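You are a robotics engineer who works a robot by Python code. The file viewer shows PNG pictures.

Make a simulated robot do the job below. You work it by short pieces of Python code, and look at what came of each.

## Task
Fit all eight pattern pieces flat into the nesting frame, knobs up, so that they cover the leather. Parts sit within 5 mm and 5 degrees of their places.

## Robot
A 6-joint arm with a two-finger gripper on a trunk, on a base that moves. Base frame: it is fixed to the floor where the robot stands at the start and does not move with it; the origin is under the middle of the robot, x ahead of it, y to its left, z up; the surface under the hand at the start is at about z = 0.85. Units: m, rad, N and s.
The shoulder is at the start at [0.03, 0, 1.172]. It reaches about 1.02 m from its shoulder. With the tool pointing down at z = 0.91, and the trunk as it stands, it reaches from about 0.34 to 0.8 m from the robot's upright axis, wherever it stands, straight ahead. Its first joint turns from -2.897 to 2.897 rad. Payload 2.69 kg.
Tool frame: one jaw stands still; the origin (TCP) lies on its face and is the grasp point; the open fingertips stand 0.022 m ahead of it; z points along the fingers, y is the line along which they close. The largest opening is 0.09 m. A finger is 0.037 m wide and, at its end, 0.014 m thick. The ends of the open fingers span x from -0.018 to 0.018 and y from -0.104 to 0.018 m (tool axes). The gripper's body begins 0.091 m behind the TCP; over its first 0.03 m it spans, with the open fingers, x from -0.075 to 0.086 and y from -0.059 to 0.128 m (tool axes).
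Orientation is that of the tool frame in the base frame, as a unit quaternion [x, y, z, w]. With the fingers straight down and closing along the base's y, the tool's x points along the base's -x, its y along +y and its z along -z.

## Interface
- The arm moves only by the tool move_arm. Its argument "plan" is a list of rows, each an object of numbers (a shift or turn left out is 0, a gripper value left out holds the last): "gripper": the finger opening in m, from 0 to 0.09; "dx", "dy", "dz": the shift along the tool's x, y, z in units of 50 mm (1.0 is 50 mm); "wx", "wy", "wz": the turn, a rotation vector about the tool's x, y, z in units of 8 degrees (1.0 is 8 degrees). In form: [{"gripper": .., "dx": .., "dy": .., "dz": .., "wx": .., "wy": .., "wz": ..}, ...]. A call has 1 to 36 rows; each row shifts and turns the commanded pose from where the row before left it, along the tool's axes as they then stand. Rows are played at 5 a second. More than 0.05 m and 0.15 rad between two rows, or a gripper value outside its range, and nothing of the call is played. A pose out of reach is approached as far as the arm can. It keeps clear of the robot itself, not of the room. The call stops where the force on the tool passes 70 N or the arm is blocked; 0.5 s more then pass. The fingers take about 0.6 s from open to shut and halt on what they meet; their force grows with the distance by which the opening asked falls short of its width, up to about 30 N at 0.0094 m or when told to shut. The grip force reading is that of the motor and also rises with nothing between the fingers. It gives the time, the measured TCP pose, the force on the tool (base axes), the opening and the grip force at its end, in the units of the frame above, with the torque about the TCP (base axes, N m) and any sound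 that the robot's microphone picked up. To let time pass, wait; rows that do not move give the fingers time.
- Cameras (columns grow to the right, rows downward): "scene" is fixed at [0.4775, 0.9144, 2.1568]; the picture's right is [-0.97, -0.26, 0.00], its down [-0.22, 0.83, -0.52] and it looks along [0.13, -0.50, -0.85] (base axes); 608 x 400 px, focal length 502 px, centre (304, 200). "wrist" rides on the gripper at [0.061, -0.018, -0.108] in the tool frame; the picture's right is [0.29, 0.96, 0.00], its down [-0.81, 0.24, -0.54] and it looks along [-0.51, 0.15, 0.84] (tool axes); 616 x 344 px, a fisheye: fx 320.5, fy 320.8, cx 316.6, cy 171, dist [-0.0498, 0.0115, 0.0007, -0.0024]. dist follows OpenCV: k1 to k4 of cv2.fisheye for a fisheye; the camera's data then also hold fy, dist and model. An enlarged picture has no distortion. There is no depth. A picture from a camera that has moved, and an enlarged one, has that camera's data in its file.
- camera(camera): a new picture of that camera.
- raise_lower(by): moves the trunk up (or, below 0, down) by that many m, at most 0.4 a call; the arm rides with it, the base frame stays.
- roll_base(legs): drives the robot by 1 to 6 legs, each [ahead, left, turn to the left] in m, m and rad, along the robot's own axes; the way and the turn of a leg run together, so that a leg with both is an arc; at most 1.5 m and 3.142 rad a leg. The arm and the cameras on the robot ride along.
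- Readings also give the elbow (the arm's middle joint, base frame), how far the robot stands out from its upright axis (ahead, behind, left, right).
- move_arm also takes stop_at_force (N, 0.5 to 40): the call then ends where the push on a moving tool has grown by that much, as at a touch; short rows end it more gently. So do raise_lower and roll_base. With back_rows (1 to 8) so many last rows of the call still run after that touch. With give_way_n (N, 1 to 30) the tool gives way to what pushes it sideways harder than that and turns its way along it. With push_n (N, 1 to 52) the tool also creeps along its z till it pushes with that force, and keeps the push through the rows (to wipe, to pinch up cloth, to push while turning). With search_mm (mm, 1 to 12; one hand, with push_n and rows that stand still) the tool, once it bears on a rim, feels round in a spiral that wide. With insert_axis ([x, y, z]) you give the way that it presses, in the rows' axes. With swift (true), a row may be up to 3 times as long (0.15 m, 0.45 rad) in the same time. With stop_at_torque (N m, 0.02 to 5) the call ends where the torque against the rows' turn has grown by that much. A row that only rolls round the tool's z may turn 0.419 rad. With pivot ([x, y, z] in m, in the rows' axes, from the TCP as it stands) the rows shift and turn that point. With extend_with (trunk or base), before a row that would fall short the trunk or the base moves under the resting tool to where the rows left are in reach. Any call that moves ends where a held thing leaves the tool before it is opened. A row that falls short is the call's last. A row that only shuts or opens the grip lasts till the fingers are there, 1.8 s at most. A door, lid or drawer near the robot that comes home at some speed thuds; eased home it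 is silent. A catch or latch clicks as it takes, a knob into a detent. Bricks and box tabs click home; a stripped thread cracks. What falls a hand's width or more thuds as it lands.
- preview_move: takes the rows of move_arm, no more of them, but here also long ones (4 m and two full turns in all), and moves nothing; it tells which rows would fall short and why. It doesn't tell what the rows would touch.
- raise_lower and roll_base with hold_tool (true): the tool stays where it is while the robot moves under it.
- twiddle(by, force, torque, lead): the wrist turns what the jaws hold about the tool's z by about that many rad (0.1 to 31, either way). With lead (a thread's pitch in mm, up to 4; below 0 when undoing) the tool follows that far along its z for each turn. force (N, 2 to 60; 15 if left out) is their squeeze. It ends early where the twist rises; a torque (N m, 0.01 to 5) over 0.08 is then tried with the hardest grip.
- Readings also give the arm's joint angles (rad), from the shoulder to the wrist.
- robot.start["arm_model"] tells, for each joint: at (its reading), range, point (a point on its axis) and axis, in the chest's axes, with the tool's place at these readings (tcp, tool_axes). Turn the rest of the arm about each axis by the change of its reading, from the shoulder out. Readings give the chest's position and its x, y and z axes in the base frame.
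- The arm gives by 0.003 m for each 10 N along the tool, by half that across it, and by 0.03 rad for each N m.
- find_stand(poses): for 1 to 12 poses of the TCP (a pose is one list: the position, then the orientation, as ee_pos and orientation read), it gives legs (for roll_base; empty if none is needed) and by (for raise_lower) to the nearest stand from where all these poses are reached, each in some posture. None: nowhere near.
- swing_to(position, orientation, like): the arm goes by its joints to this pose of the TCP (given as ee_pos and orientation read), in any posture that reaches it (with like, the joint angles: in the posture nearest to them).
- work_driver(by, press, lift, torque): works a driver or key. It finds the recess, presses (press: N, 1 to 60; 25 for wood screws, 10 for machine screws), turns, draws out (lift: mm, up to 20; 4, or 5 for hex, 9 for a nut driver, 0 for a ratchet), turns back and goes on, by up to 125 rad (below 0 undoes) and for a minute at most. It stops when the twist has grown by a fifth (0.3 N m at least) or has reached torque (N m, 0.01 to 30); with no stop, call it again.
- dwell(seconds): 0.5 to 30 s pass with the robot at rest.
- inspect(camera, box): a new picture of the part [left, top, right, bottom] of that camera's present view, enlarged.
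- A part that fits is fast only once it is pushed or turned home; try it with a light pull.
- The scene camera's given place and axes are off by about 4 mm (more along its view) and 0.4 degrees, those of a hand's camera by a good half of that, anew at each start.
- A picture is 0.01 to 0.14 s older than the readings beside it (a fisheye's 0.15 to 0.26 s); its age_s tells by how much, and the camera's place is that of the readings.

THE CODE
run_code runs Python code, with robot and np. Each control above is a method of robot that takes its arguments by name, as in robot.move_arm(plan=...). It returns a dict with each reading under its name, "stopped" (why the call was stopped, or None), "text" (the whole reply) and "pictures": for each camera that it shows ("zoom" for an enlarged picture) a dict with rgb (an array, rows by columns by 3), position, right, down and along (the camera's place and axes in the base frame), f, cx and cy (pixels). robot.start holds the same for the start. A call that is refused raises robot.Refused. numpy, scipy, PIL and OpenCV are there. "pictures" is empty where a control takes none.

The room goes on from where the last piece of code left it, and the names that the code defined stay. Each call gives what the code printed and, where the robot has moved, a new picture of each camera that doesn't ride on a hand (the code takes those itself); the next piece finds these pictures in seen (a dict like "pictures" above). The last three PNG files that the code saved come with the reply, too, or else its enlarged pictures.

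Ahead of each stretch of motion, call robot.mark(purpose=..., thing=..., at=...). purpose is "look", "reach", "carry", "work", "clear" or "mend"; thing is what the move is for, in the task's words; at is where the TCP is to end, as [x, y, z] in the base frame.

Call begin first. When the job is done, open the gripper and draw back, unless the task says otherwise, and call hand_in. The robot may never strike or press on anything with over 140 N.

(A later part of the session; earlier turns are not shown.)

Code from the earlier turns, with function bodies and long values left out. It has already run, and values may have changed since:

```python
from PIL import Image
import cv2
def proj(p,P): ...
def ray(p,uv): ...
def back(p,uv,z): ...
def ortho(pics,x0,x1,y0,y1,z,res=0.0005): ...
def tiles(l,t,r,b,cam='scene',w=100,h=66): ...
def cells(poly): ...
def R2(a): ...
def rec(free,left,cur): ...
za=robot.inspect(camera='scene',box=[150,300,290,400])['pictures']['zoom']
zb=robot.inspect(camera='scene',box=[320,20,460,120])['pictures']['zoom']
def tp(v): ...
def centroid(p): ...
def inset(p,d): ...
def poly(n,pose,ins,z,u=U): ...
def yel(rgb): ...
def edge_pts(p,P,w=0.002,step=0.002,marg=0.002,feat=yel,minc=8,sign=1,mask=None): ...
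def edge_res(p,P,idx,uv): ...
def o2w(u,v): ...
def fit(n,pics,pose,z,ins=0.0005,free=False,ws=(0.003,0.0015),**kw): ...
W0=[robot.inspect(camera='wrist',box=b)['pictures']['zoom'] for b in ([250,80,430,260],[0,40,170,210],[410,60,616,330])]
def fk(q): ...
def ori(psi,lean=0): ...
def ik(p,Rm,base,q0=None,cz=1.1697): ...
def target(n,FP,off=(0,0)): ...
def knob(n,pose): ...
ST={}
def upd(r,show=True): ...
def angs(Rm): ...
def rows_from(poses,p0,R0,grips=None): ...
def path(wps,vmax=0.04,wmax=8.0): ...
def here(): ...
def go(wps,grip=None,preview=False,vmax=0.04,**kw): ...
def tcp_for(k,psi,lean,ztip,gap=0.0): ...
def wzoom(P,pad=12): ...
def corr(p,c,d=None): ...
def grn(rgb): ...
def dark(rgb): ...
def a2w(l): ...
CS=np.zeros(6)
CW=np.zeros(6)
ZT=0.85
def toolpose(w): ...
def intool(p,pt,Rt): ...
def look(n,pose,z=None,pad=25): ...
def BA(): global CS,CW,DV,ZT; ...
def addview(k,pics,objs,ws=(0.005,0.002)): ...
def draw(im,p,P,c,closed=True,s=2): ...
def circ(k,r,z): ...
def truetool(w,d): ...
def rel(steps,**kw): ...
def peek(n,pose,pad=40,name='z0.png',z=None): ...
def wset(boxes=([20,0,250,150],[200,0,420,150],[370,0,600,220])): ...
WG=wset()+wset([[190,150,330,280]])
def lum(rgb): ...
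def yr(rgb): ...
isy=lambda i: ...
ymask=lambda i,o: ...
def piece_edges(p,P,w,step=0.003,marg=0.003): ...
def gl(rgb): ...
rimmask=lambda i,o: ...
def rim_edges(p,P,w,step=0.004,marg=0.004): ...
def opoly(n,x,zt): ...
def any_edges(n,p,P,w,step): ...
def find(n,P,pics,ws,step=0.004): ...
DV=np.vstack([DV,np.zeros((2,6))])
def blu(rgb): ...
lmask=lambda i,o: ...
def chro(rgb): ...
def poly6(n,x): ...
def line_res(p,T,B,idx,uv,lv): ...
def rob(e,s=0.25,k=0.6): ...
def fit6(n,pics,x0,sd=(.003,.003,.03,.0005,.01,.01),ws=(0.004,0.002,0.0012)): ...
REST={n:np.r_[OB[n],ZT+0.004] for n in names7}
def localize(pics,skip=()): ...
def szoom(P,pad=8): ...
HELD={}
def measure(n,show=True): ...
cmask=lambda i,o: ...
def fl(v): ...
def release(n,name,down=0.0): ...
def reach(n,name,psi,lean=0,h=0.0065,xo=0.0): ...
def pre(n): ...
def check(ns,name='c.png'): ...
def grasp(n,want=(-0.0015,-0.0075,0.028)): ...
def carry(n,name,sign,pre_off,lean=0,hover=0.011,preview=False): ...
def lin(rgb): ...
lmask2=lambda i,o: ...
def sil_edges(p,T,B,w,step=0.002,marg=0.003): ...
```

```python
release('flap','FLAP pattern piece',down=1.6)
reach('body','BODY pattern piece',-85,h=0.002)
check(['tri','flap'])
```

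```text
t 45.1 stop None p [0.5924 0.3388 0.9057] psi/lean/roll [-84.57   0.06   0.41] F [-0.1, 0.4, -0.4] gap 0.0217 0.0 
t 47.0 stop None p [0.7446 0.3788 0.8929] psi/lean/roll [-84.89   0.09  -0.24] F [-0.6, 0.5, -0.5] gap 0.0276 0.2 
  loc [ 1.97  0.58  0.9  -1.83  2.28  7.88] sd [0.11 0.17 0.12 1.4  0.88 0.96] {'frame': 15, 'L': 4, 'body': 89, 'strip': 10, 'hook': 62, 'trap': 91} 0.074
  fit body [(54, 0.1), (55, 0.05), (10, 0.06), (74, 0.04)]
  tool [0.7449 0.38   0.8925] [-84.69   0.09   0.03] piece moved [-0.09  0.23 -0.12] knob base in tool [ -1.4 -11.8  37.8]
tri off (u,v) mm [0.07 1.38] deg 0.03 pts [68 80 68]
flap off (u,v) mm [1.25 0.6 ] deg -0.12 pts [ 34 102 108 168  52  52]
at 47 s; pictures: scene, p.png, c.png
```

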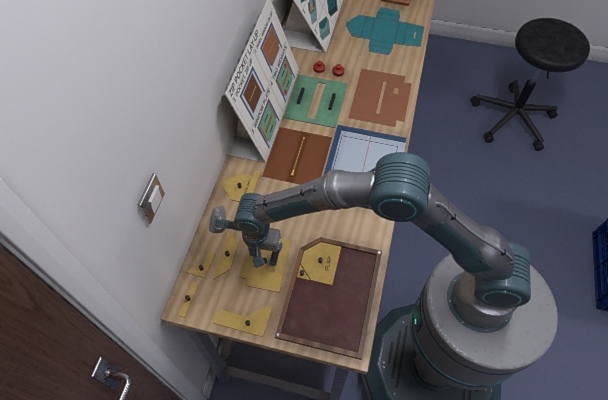

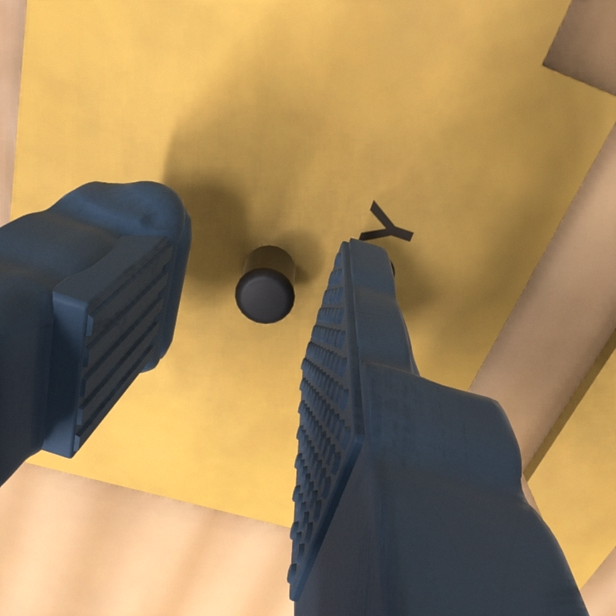

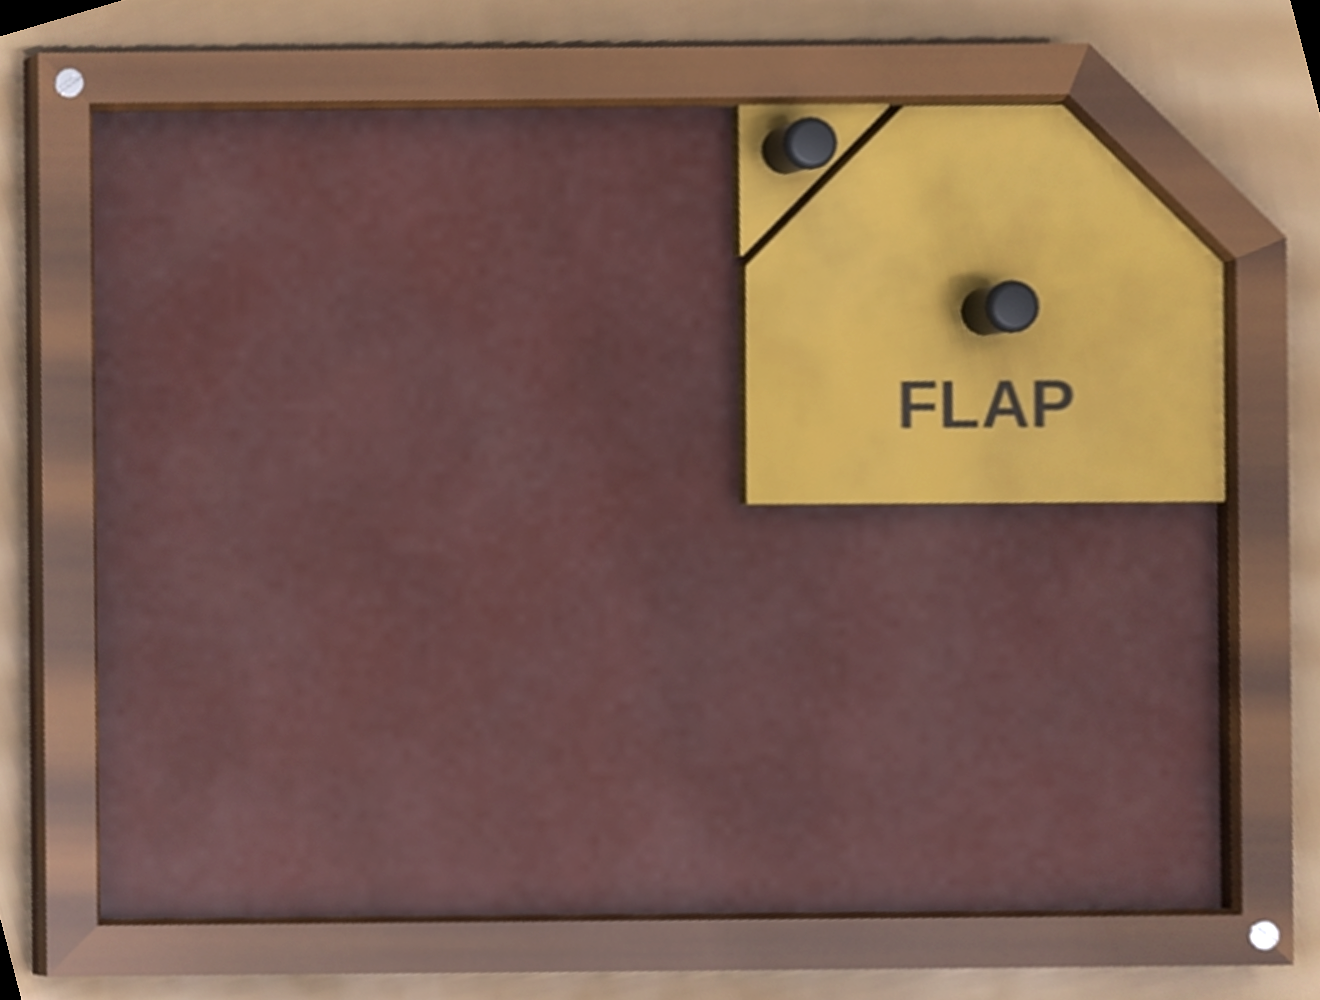

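```python
def grasp(n,want=(-0.001,-0.008,0.0232)):
    d=HELD['Rt']@(HELD['kb']-np.array(want))*1000; ty=HELD['Rt'][:,1]; dy=ty*(d@ty); dr=d-dy
    early=dy+ty*2.5 if d@ty>-2.5 else 0*ty
    r=rel([(dr*[1,1,.35]+early,0,None),(dr*[0,0,.35],0,None),(dr*[0,0,.3]+(dy-early)*.6,0,None),((dy-early)*.4,0,0.020)],stop_at_force=5)
    kb=pre(n); e=kb-np.array(want)
    if e[2]>0.005: raise RuntimeError('high')
    if e[2]>0.0022 or e[1]<-0.0025:
        e[0]=0; e[1]=min(e[1],0)*.6; e[2]=max(e[2],0)*.7; d=HELD['Rt']@e; rel([(d*1000,0,None)],stop_at_force=5); kb=pre(n)
    r=rel([([0,0,0],0,0.0)])
    if not 0.007<r['finger_gap']<0.013: raise RuntimeError('grip')
    ST['p']=HELD['pt']; ST['R']=HELD['Rt']
    HELD.update(kb=np.array([kb[0],-0.0066,kb[2]-0.0008]),dth=HELD['x'][2]-np.radians(angs(HELD['Rt'])[0])); del REST[n]
grasp('body')
carry('body','BODY pattern piece',1,(-0.8,-3),hover=0.013)
measure('body'); print(HELD['kb2']*1000)
```

```text
t 48.4 stop None p [0.7402 0.3787 0.8793] psi/lean/roll [-84.89   0.08  -0.08] F [0.6, -0.1, 0.2] gap 0.0196 0.1 
  loc [ 2.94  0.97 -1.3   1.08 -1.5  -0.28] sd [0.11 0.14 0.13 1.41 1.11 0.86] {'frame': 8, 'body': 78, 'strip': 4, 'hook': 63, 'trap': 97} 0.053
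  fit body [(55, 0.08), (57, 0.07), (12, 0.12), (53, 0.03)]
  tool [0.7418 0.3789 0.879 ] [-85.04  -0.06  -0.18] piece moved [-0.    0.08  0.05] knob base in tool [-0.9 -8.6 24.3]
t 49.2 stop None p [0.7402 0.3786 0.8798] psi/lean/roll [-84.89   0.08  -0.08] F [-0.9, -0.2, -0.4] gap 0.0102 29.5 
carry to [0.5624 0.4799 0.8822] 92.34099990639703
t 55.0 stop None p [0.5605 0.4784 0.8967] psi/lean/roll [92.27 -0.24 -0.09] F [0.7, 0.5, -1.0] gap 0.0102 30.1 
  loc [-1.61  2.63 -1.64  1.04 -1.98  0.33] sd [0.17 0.32 0.11 1.39 1.06 1.16] {'frame': 78, 'L': 47} 0.076
  fit body [(44, 0.06), (45, 0.12), (27, 0.06), (55, 0.02), (116, 0.17)]
  tool [0.5607 0.4808 0.8951] [92.16 -0.27  0.17] 
  need knob shift [ 5.83 -0.65] yaw 0.42 height over seat 11.74 tilt [-0.43 -0.24]
[-0.9181 -6.3216 24.6275]
at 55 s; pictures: scene, p.png, m.png
```

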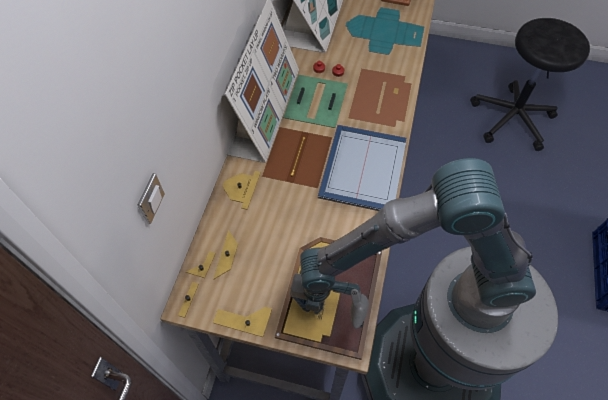

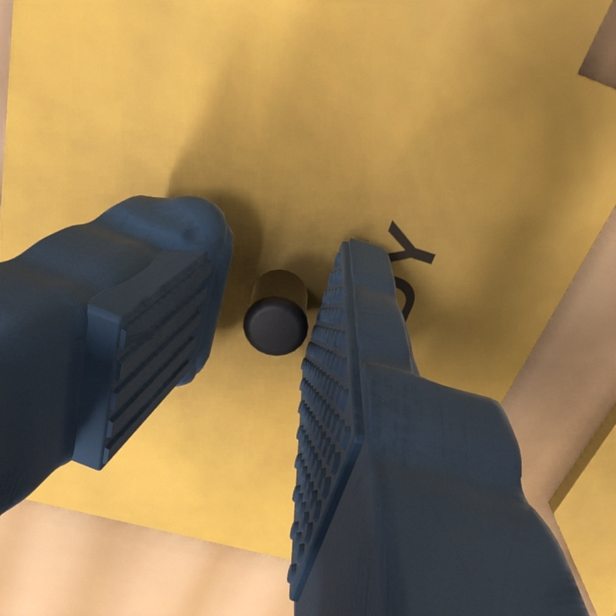

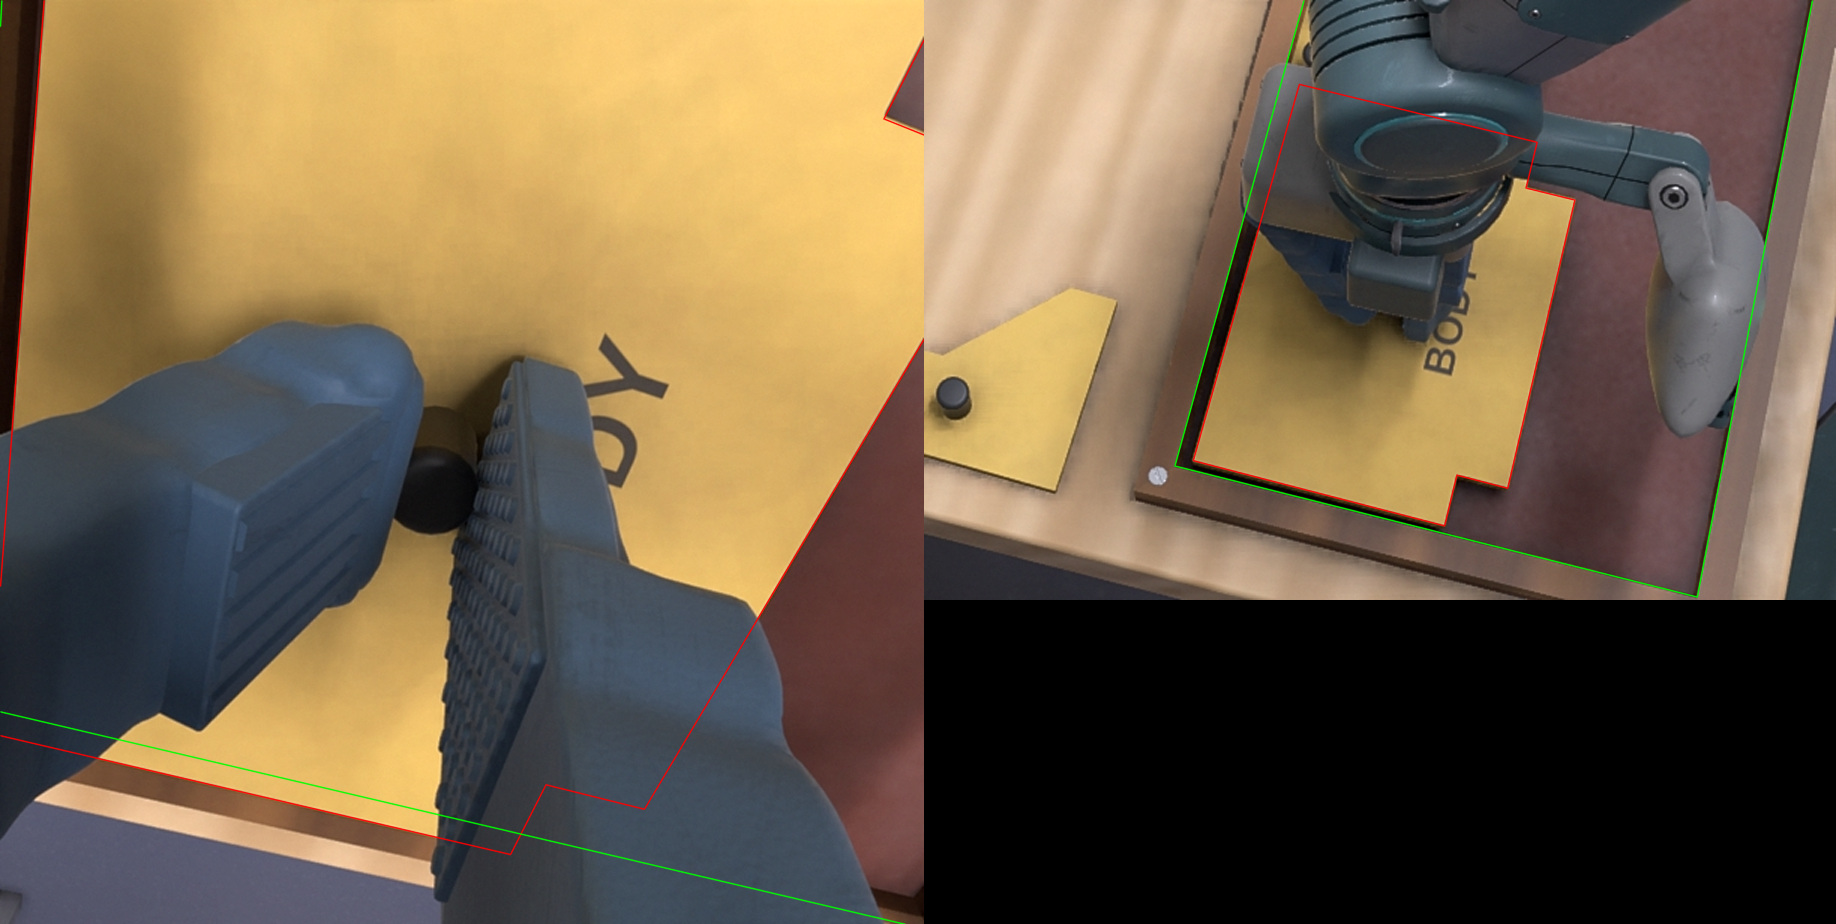

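```python
rel([([2.0,-0.8,-2.5],0.42,None),([0.8,0,-3.5],0,None),([0.2,0,-3.0],0,None),([1.0,0,-1.5],0,None),([2.0,0.2,-0.6],0,None),([0,0,0],0,None)],stop_at_force=7)
measure('body')
```

```text
t 56.7 stop stopped in row 6: the force on the tool changed by as much as was asked; the commanded pose now lies on the row's line, as far along as the tool got p [0.5667 0.4769 0.8867] psi/lean/roll [92.75 -0.4  -0.09] F [0.5, -1.3, 0.6] gap 0.0096 30.0 
  loc [-0.58  2.21 -1.28  0.58 -4.93  0.83] sd [0.16 0.27 0.11 1.43 0.94 1.13] {'frame': 91, 'L': 42} 0.091
  fit body [(44, 0.06), (45, 0.25), (26, 0.02), (58, 0.04), (117, 0.09)]
  tool [0.5655 0.4798 0.8849] [92.76 -0.32  0.19] 
  need knob shift [ 0.87 -0.26] yaw 0.01 height over seat 1.36 tilt [-0.37 -0.17]
at 57 s; pictures: scene, m.png
```

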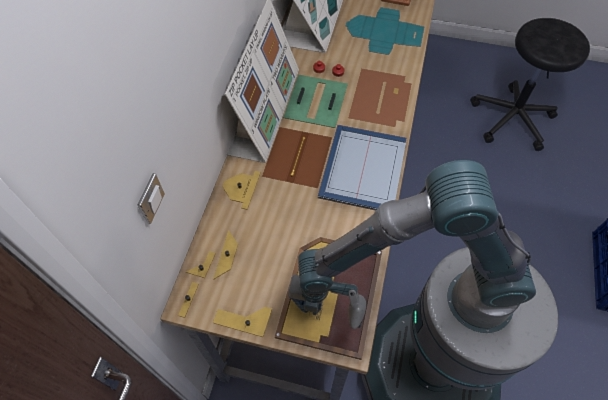

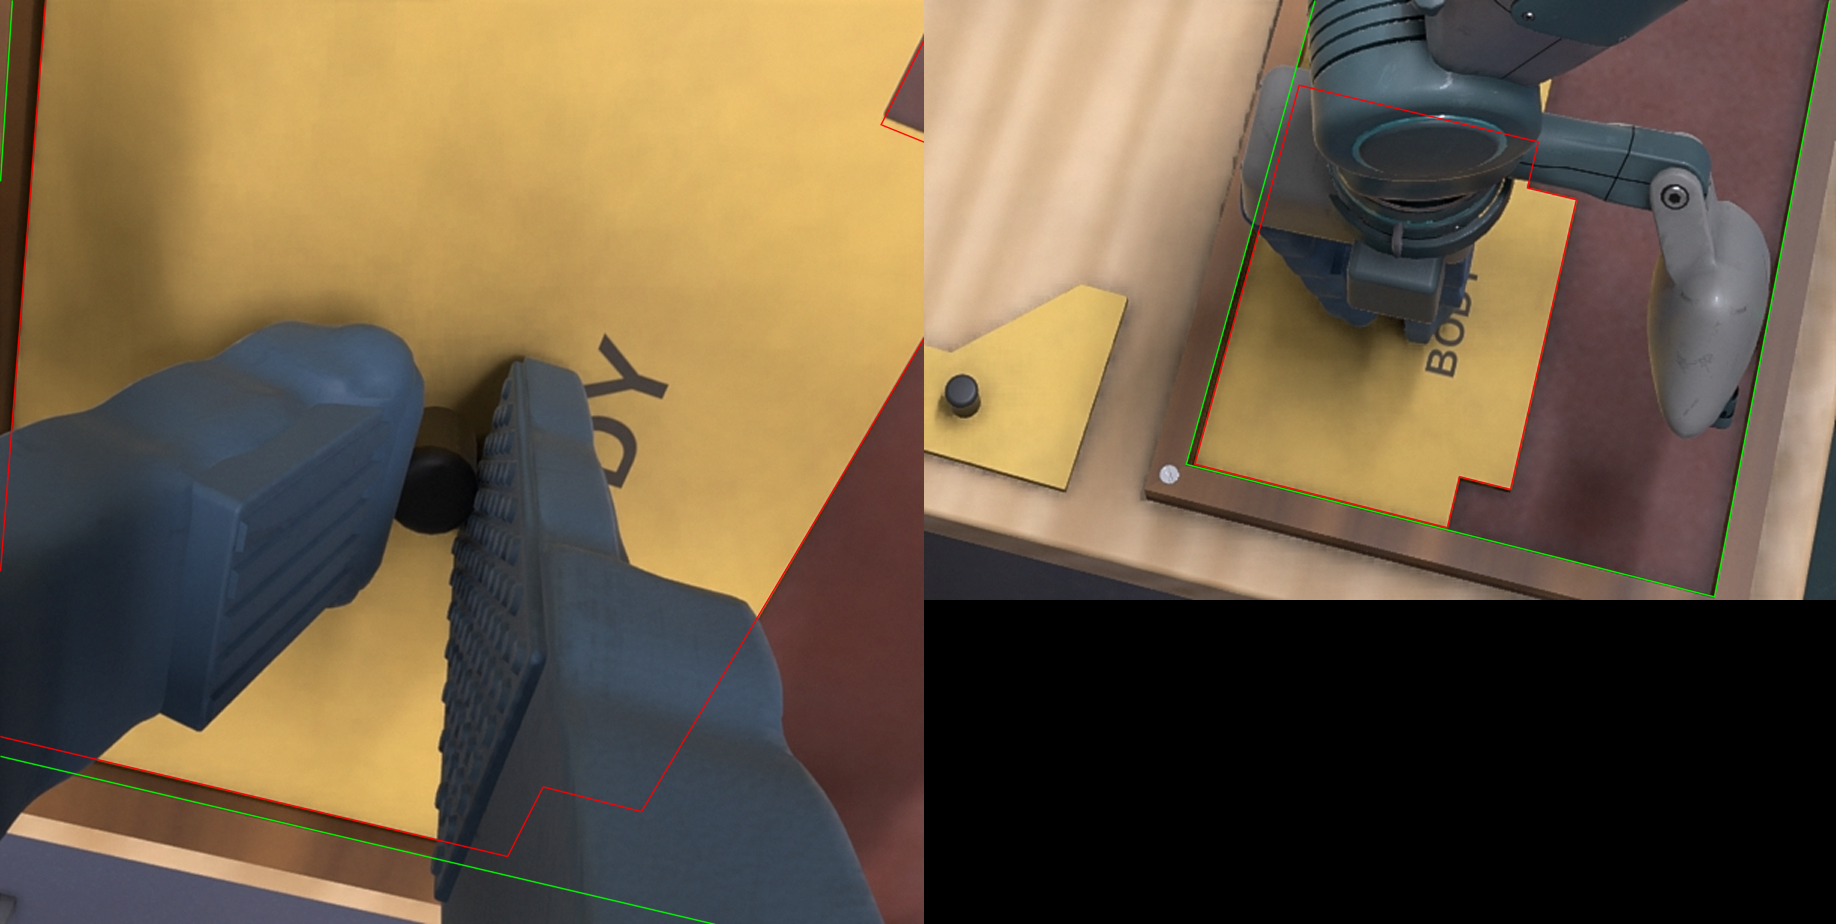

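```python
rel([([1.9,-0.2,-1.0],0,None)])
measure('body',show=False)
pt,Rt=HELD['pt'],HELD['Rt']
HB={'body':((-.026,.026),(-.059,.026),(-.15,-.08)),'box':((-.056,-.03),(-.017,.017),(-.15,-.12)),'wrist':((-.036,.036),(-.036,.036),(-.19,-.15)),'grey':((-.075,.005),(.09,.13),(-.18,-.1)),'cam':((.055,.09),(-.035,0),(-.14,-.1))}
import itertools
def corners(b): return np.array(list(itertools.product(*b)))
def drawhand(p,pt,Rt,s=1.5):
    im=cv2.resize(np.clip(p['rgb']*1.4,0,255).astype(np.uint8),None,fx=s,fy=s,interpolation=cv2.INTER_CUBIC)
    for k,b in HB.items():
        if k=='wrist': continue
        C=corners(b)@Rt.T+pt
        for i in range(8):
            for j in (1,2,4):
                if i&j==0: draw(im,p,C[[i,i|j]],(255,0,0),False,s)
    return im
zz=corr(robot.inspect(camera='scene',box=[275,245,385,335])['pictures']['zoom'],CS)
Image.fromarray(np.hstack([drawhand(zz,pt,Rt),drawhand(corr(zb,CS),*truetool(W0[1],DV[1]))])).save('z0.png')
print('table back edge',back(corr(za,CS),np.array([[131,155],[190,0]])/2,ZT))
p=corr(WG[0],CW,DV[6]); print(back(p,np.array([[72,138],[160,0]]),ZT))
zs=corr(robot.inspect(camera='scene',box=[112,168,192,230])['pictures']['zoom'],CS); Image.fromarray(zs['rgb']).save('z1.png')
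release('body','BODY pattern piece')
```

```text
t 57.2 stop None p [0.5665 0.4781 0.8869] psi/lean/roll [92.75 -0.4  -0.25] F [-1.6, 0.3, 1.9] gap 0.0096 29.5 
  loc [-2.    1.46 -1.38  0.32 -3.92  1.01] sd [0.16 0.28 0.1  1.41 0.92 1.13] {'frame': 92, 'L': 43} 0.085
  fit body [(44, 0.12), (45, 0.09), (26, 0.06), (57, 0.09), (117, 0.08)]
  tool [0.5654 0.4802 0.8849] [92.71 -0.31  0.21] 
  need knob shift [ 0.66 -0.04] yaw 0.03 height over seat 1.38 tilt [-0.06  0.49]
table back edge [[0.9549 0.6057 0.8507]
 [0.9568 0.5505 0.8507]]
[[0.954  0.5998 0.8507]
 [0.955  0.5018 0.8507]]
t 59.4 stop None p [0.5656 0.4759 0.91  ] psi/lean/roll [92.75 -0.4  -0.25] F [0.1, -0.7, -0.1] gap 0.0216 0.2
at 59 s; pictures: scene, z0.png, z1.png
```

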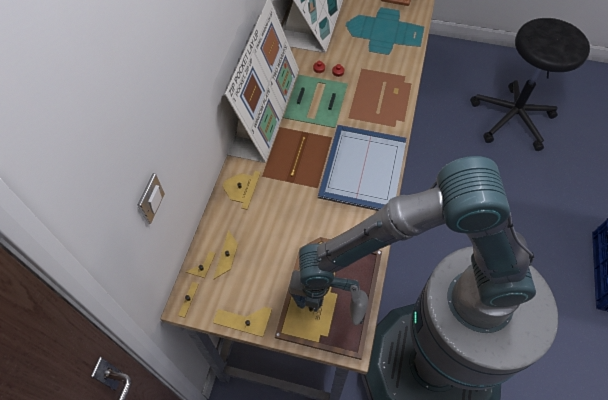

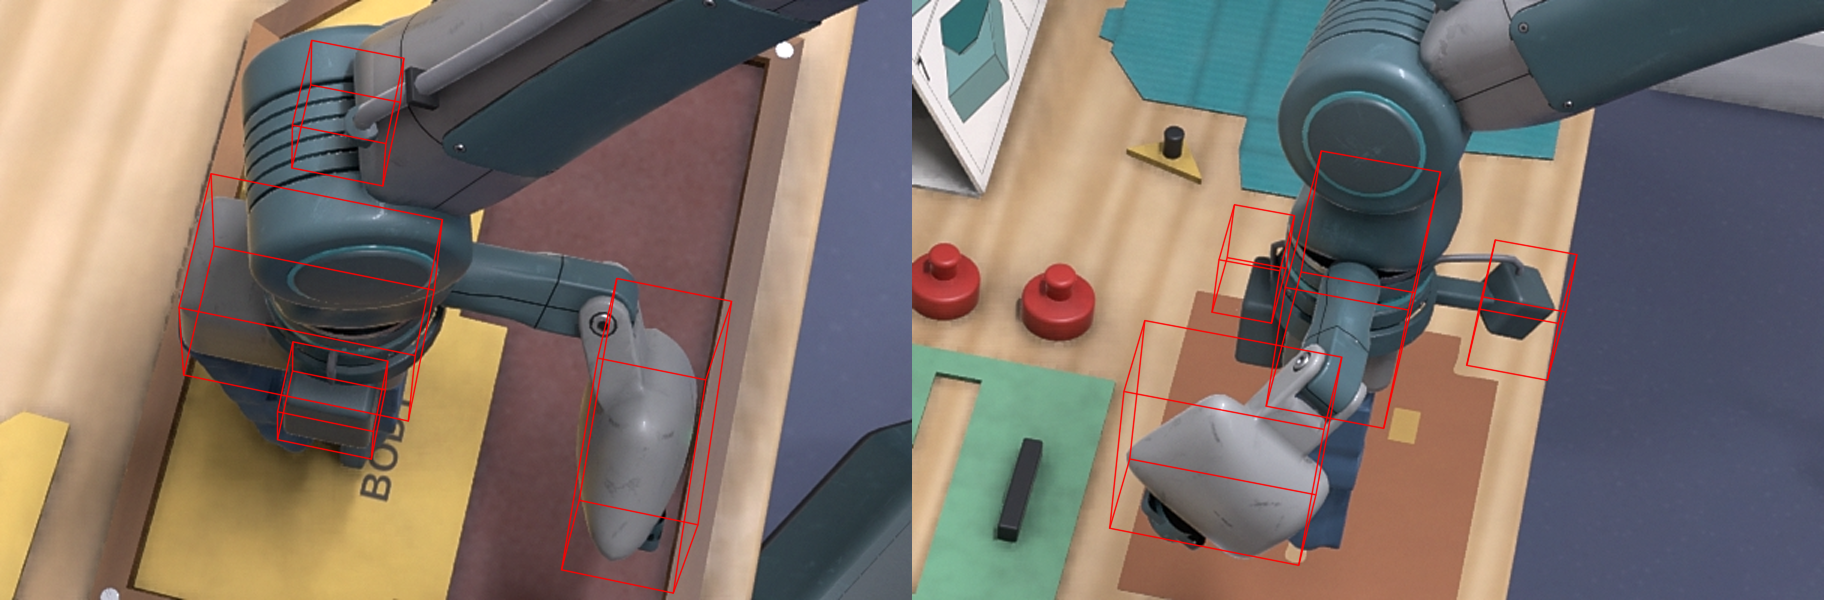

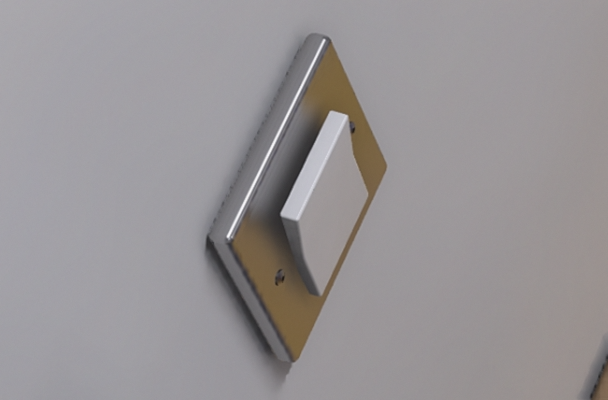

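```python
HB.update(body=((-.023,.023),(-.059,.026),(-.14,-.075)),box=((-.049,-.03),(-.017,.017),(-.14,-.09)))
def clear_wall(n,psi,lean,xo=0):
    k=knob(n,REST[n][:3]); Rm=ori(psi,lean); p=np.r_[k,ZT+.004]-Rm@[xo,-0.007,0.024]; out={}
    for kk,b in HB.items():
        C=corners(b) if kk!='wrist' else circ((0,0),.038,-.135)
        out[kk]=round((0.956-(C@Rm.T+p)[:,0].max())*1000)
    out['j5 to switch']=round((0.956-0.012-(p+Rm@[0,0,-.238])[0]-0.045)*1000); return out
for psi in (20,25,30,40,90):
    for lean in (5,7): print(psi,lean,clear_wall('hook',psi,lean),clear_wall('strip',psi,lean))
print(clear_wall('card',30,3),clear_wall('trap',70,0))
for n,a,l in (('hook',25,6),('card',30,3),('strip',25,6)):
    print(n,*ik(tcp_for(knob(n,REST[n][:3]),a,l,0.857,0.001),ori(a,l),(0.112,0.347),cz=1.05))
```

```text
20 5 {'body': 27, 'box': 18, 'wrist': 35, 'grey': 31, 'cam': 110, 'j5 to switch': 25} {'body': 23, 'box': 14, 'wrist': 32, 'grey': 28, 'cam': 106, 'j5 to switch': 21}
20 7 {'body': 30, 'box': 22, 'wrist': 41, 'grey': 35, 'cam': 114, 'j5 to switch': 33} {'body': 27, 'box': 18, 'wrist': 37, 'grey': 32, 'cam': 110, 'j5 to switch': 30}
25 5 {'body': 23, 'box': 18, 'wrist': 35, 'grey': 41, 'cam': 105, 'j5 to switch': 24} {'body': 20, 'box': 15, 'wrist': 32, 'grey': 38, 'cam': 102, 'j5 to switch': 21}
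25 7 {'body': 26, 'box': 22, 'wrist': 41, 'grey': 45, 'cam': 109, 'j5 to switch': 33} {'body': 23, 'box': 19, 'wrist': 37, 'grey': 42, 'cam': 106, 'j5 to switch': 29}
30 5 {'body': 19, 'box': 19, 'wrist': 35, 'grey': 51, 'cam': 101, 'j5 to switch': 24} {'body': 16, 'box': 16, 'wrist': 32, 'grey': 48, 'cam': 97, 'j5 to switch': 21}
30 7 {'body': 22, 'box': 23, 'wrist': 40, 'grey': 55, 'cam': 104, 'j5 to switch': 32} {'body': 19, 'box': 19, 'wrist': 37, 'grey': 52, 'cam': 101, 'j5 to switch': 29}
40 5 {'body': 13, 'box': 22, 'wrist': 35, 'grey': 71, 'cam': 90, 'j5 to switch': 23} {'body': 10, 'box': 18, 'wrist': 32, 'grey': 68, 'cam': 87, 'j5 to switch': 19}
40 7 {'body': 16, 'box': 25, 'wrist': 39, 'grey': 75, 'cam': 93, 'j5 to switch': 30} {'body': 13, 'box': 21, 'wrist': 36, 'grey': 71, 'cam': 90, 'j5 to switch': 26}
90 5 {'body': 6, 'box': 48, 'wrist': 27, 'grey': 155, 'cam': 30, 'j5 to switch': 8} {'body': 2, 'box': 44, 'wrist': 23, 'grey': 151, 'cam': 26, 'j5 to switch': 4}
90 7 {'body': 6, 'box': 48, 'wrist': 27, 'grey': 155, 'cam': 30, 'j5 to switch': 8} {'body': 2, 'box': 44, 'wrist': 23, 'grey': 151, 'cam': 26, 'j5 to switch': 4}
{'body': 33, 'box': 32, 'wrist': 47, 'grey': 64, 'cam': 114, 'j5 to switch': 33} {'body': 57, 'box': 88, 'wrist': 82, 'grey': 179, 'cam': 106, 'j5 to switch': 63}
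hook [-0.1241  1.0569  0.      0.8935  0.0368  1.0944 -0.3274] 9.05317429948576e-08
card [ 0.2581  1.1135 -0.      0.7757  0.0389  1.2181 -0.7943] 9.416634021402053e-08
strip [-0.245   1.1419 -0.      0.7205  0.0225  1.179  -0.1987] 1.1897764183944764e-08
at 59 s; pictures: none, as the robot has not moved
```

```python
HC=np.vstack([corners(b) if k!='wrist' else circ((0,0),.038,-.135) for k,b in HB.items()]+[circ((0,0),.057,-.238)])
def go(wps,grip=None,preview=False,vmax=0.04,**kw):
    Q=path([here()]+list(wps),vmax=vmax); poses=[(q[:3],ori(q[3],q[4])) for q in Q]
    mx=max((HC@Rm.T+p)[:,0].max() for p,Rm in poses); print('  rows',len(Q),'wall clearance',round(0.956-mx,3)); assert mx<0.946
    rows=rows_from(poses,ST['p'],ST['R'],[grip]*len(poses))
    pv=robot.preview_move(plan=rows)['text']
    if preview or 'every row is in reach' not in pv: print(pv); assert preview; return
    return upd(robot.move_arm(plan=rows,**kw))
reach('hook','small hook-shaped pattern piece',25,lean=5,h=0.003)
check(['tri','flap','body'])
Image.fromarray(robot.inspect(camera='scene',box=[120,170,270,290])['pictures']['zoom']['rgb']).save('z1.png')
```

```text
rows 11 wall clearance 0.02
t 62.1 stop None p [0.8938 0.4509 0.8954] psi/lean/roll [24.84  5.26  0.1 ] F [0.1, 0.0, 0.2] gap 0.0268 0.1 
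  loc [ 3.23  1.54 -0.3   2.02  1.39 -3.36] sd [0.1  0.14 0.18 1.38 1.5  0.69] {'hook': 70, 'trap': 56, 'strip': 63, 'L': 45} 0.054
  fit hook [(76, 0.1), (25, 0.09), (93, 0.06)]
  tool [0.8969 0.4526 0.8963] [24.78  5.05  0.01] piece moved [ 0.02 -0.06  0.1 ] knob base in tool [ 6.4 -9.1 41.2]
tri off (u,v) mm [0.27 1.45] deg -0.04 pts [68 78 68]
flap off (u,v) mm [1.15 0.63] deg -0.07 pts [ 34 101 108 160  13  52]
body off (u,v) mm [-0.15  1.18] deg 0.04 pts [239  85  16  16 212  24  30 188]
at 62 s; pictures: scene, p.png, c.png, z1.png
```

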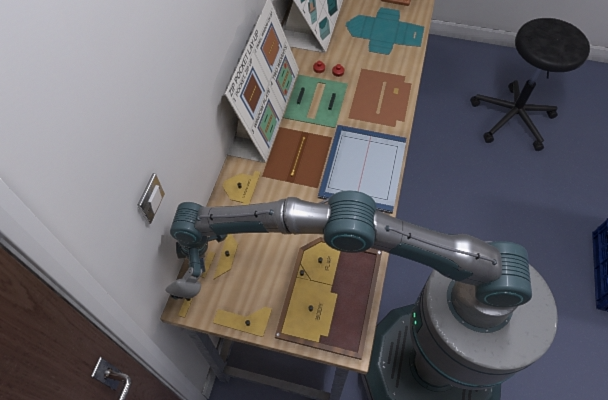

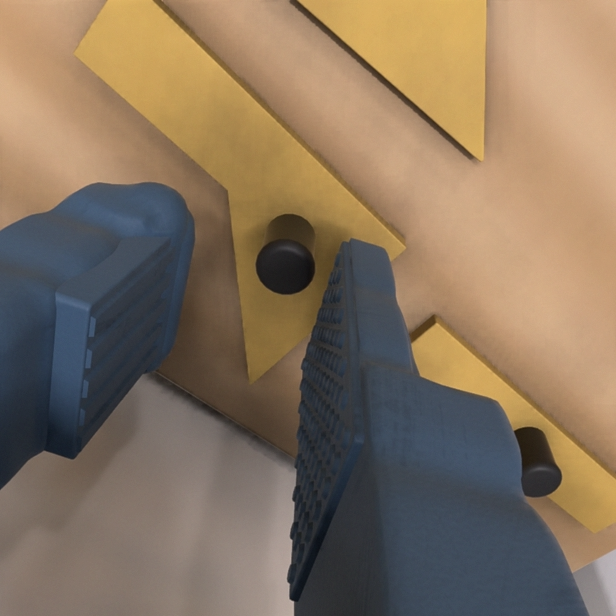

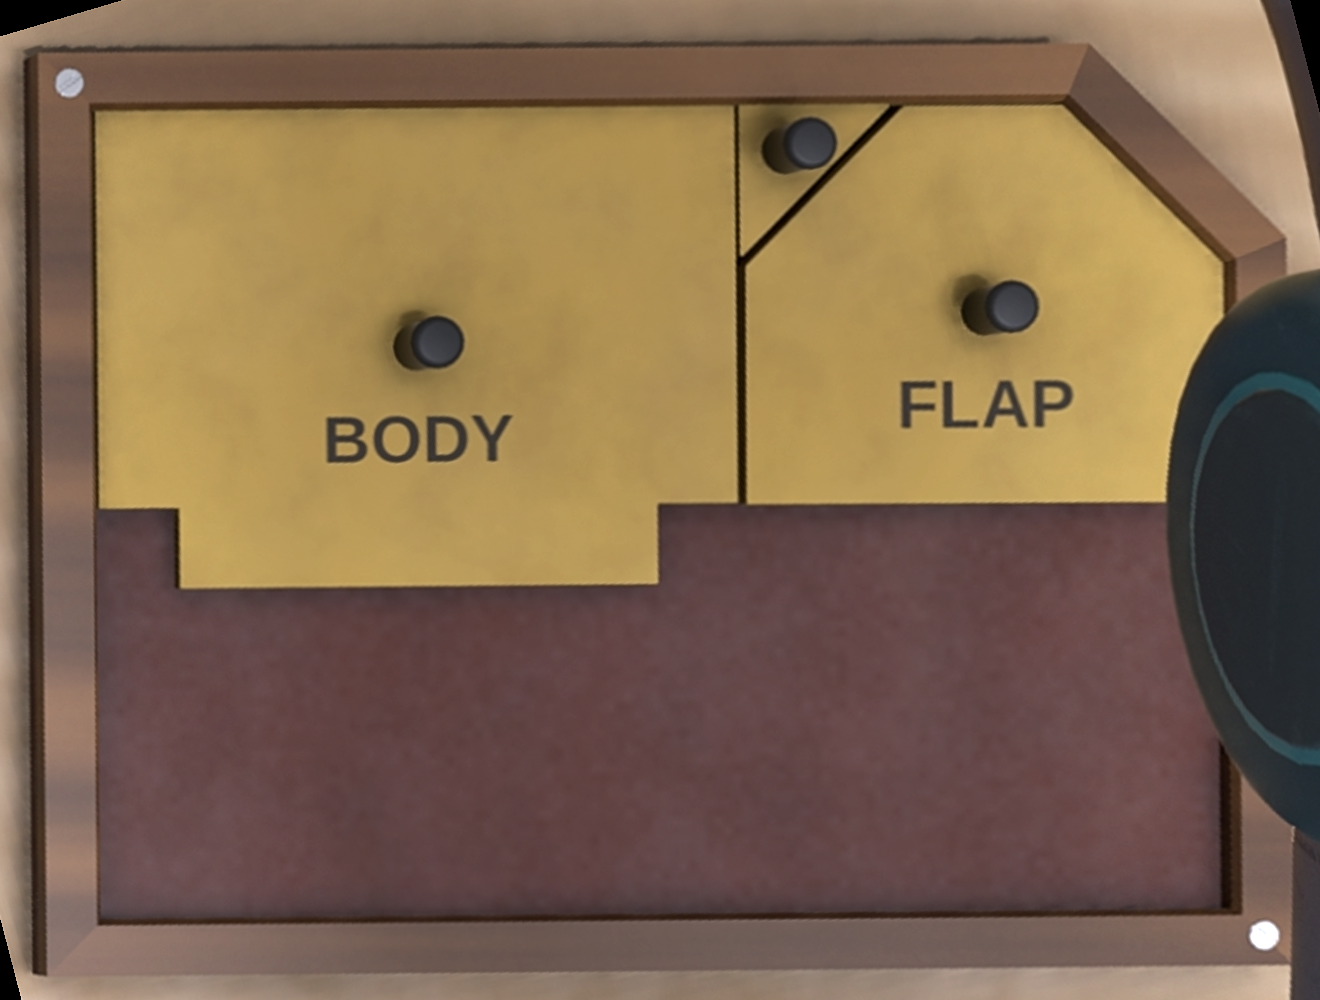

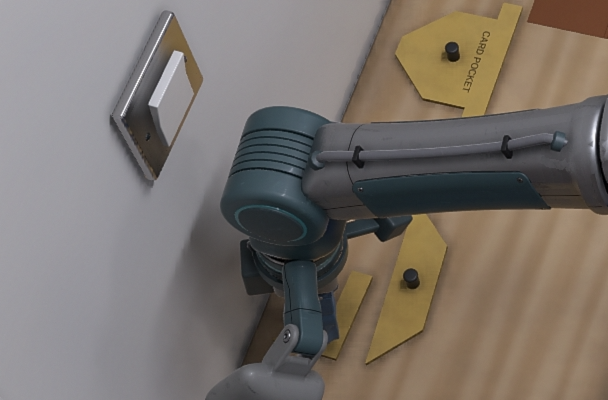

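```python
grasp('hook',want=(0.001,-0.008,0.0236))
carry('hook','small hook-shaped pattern piece',1,(-2.5,2.5),lean=5,hover=0.013)
measure('hook'); print(HELD['kb2']*1000, ST['r']['joint angles'])
```

```text
t 63.6 stop None p [0.891  0.4477 0.8789] psi/lean/roll [24.98  5.26  0.11] F [-0.4, -0.2, 0.4] gap 0.0193 0.2 
  loc [ 2.01  2.1  -0.21  0.68  0.31  0.15] sd [0.08 0.13 0.17 1.28 1.44 0.71] {'hook': 54, 'trap': 60, 'strip': 38, 'L': 48} 0.042
  fit hook [(44, 0.06), (17, 0.08), (67, 0.07)]
  tool [0.8928 0.4501 0.8779] [24.96  5.14  0.08] piece moved [-0.02 -0.15  0.11] knob base in tool [ 0.1 -8.6 23.3]
t 64.4 stop None p [0.8909 0.448  0.8793] psi/lean/roll [24.98  5.04  0.06] F [0.0, 1.0, 0.6] gap 0.0108 30.1 
carry to [0.4533 0.295  0.8811] 118.12413745433965
  rows 16 wall clearance 0.019
t 68.6 stop None p [0.4482 0.2939 0.8918] psi/lean/roll [118.1    5.29  -0.1 ] F [-1.4, -0.5, 2.7] gap 0.0101 29.9 
  loc [-0.79  0.1  -0.13  1.05 -0.4  -0.81] sd [0.3  0.18 0.46 1.72 1.82 1.37] {'frame': 72, 'L': 13} 0.06
  fit hook [(29, 0.06), (13, 0.1), (45, 0.04), (42, 0.11)]
  tool [0.4474 0.2947 0.8922] [118.07   5.44  -0.13] 
  need knob shift [ 2.59 -2.89] yaw -0.08 height over seat 8.75 tilt [0.52 1.94]
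[ 0.7056 -6.3875 24.7514] [0.218, 0.185, 0.0, 2.466, 0.133, 0.557, -2.4]
at 69 s; pictures: scene, p.png, m.png
```

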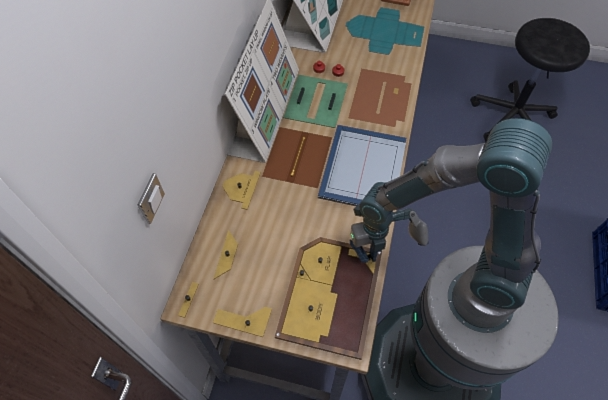

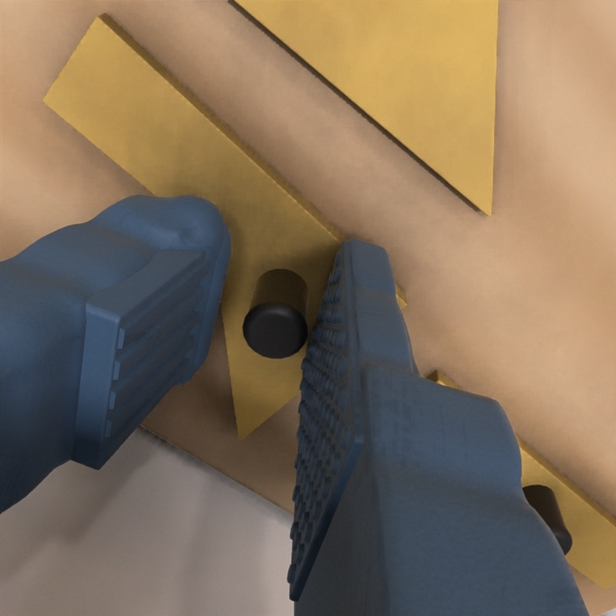

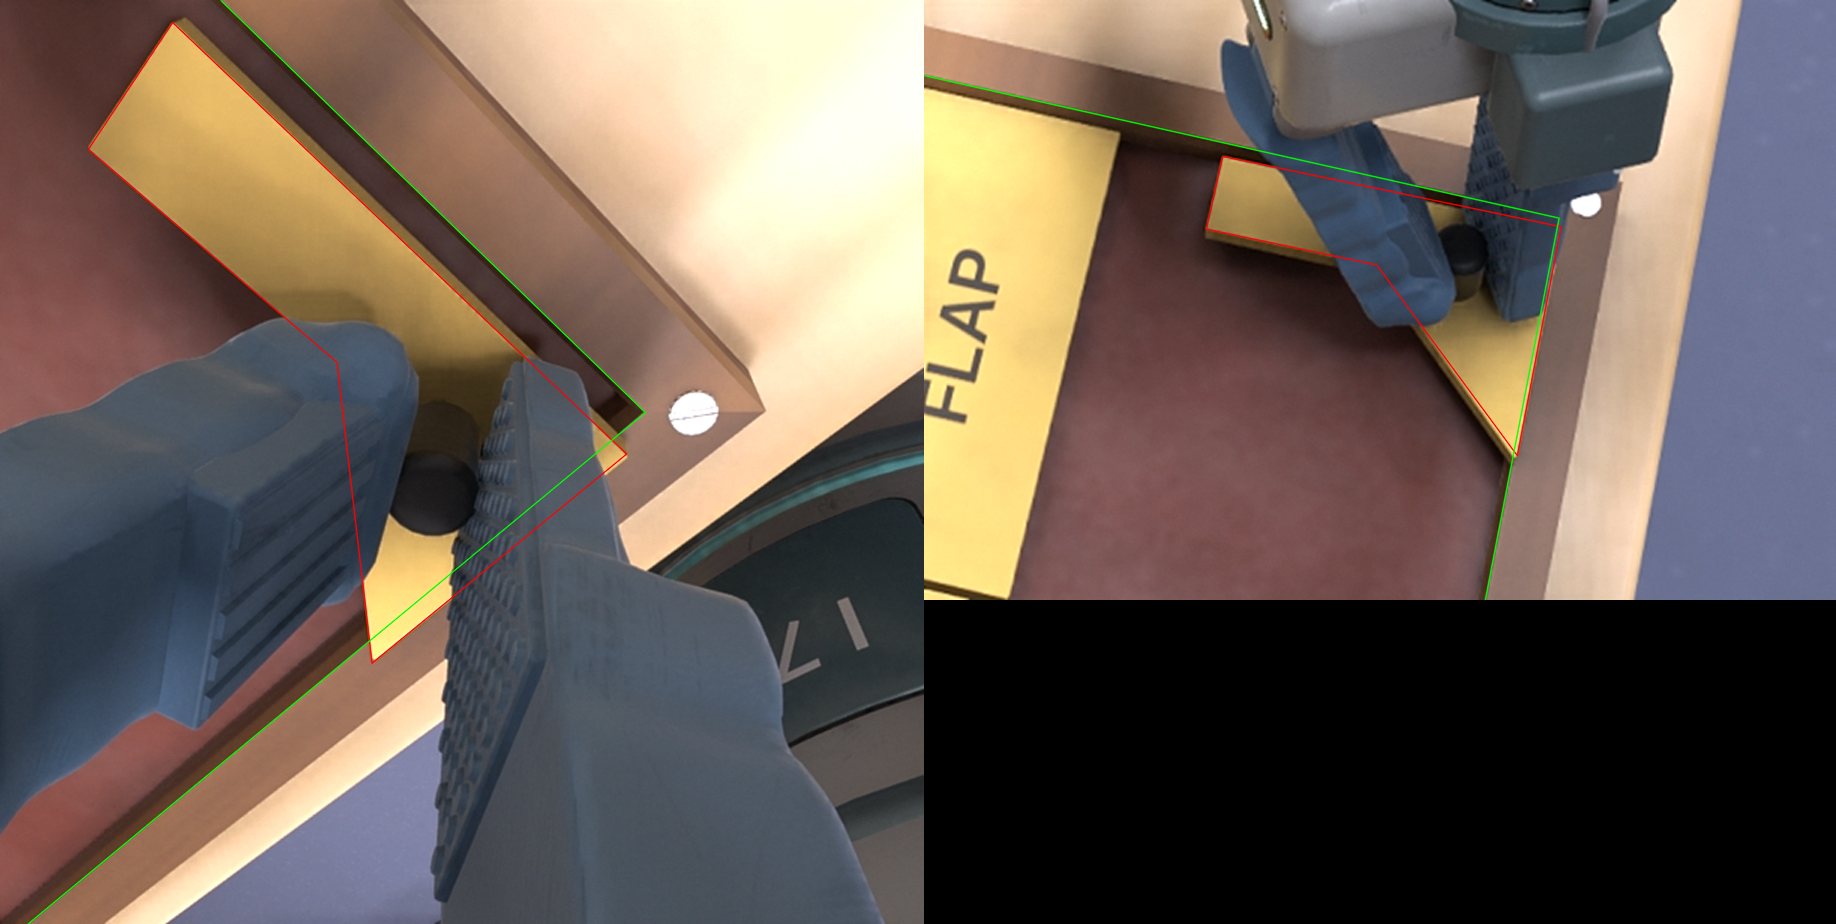

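```python
rel([([4.8,-0.8,0.3],0,None),([0.2,-0.2,-2.6],0,None),([0,0,-3.0],0,None),([-1.4,-1.1,-0.8],0,None),([-1.4,-1.1,-0.3],0,None),([0,0,0],0,None)],stop_at_force=7)
measure('hook'); print(HELD['kb2']*1000)
```

```text
t 69.9 stop None p [0.4518 0.2912 0.8873] psi/lean/roll [118.03   5.31   0.16] F [1.0, -0.2, -0.2] gap 0.0101 29.9 
  loc [ 0.62  0.65 -1.04  0.49 -0.31 -0.47] sd [0.31 0.2  0.44 1.74 1.83 1.48] {'frame': 62, 'L': 11} 0.051
  fit hook [(29, 0.02), (14, 0.03), (45, 0.04), (26, 0.39)]
  tool [0.4532 0.2933 0.8862] [117.95   5.29   0.11] 
  need knob shift [-3.1  -1.11] yaw 0.14 height over seat 3.71 tilt [-0.08  1.67]
[ 0.8413 -6.0663 23.7624]
at 70 s; pictures: scene, m.png
```

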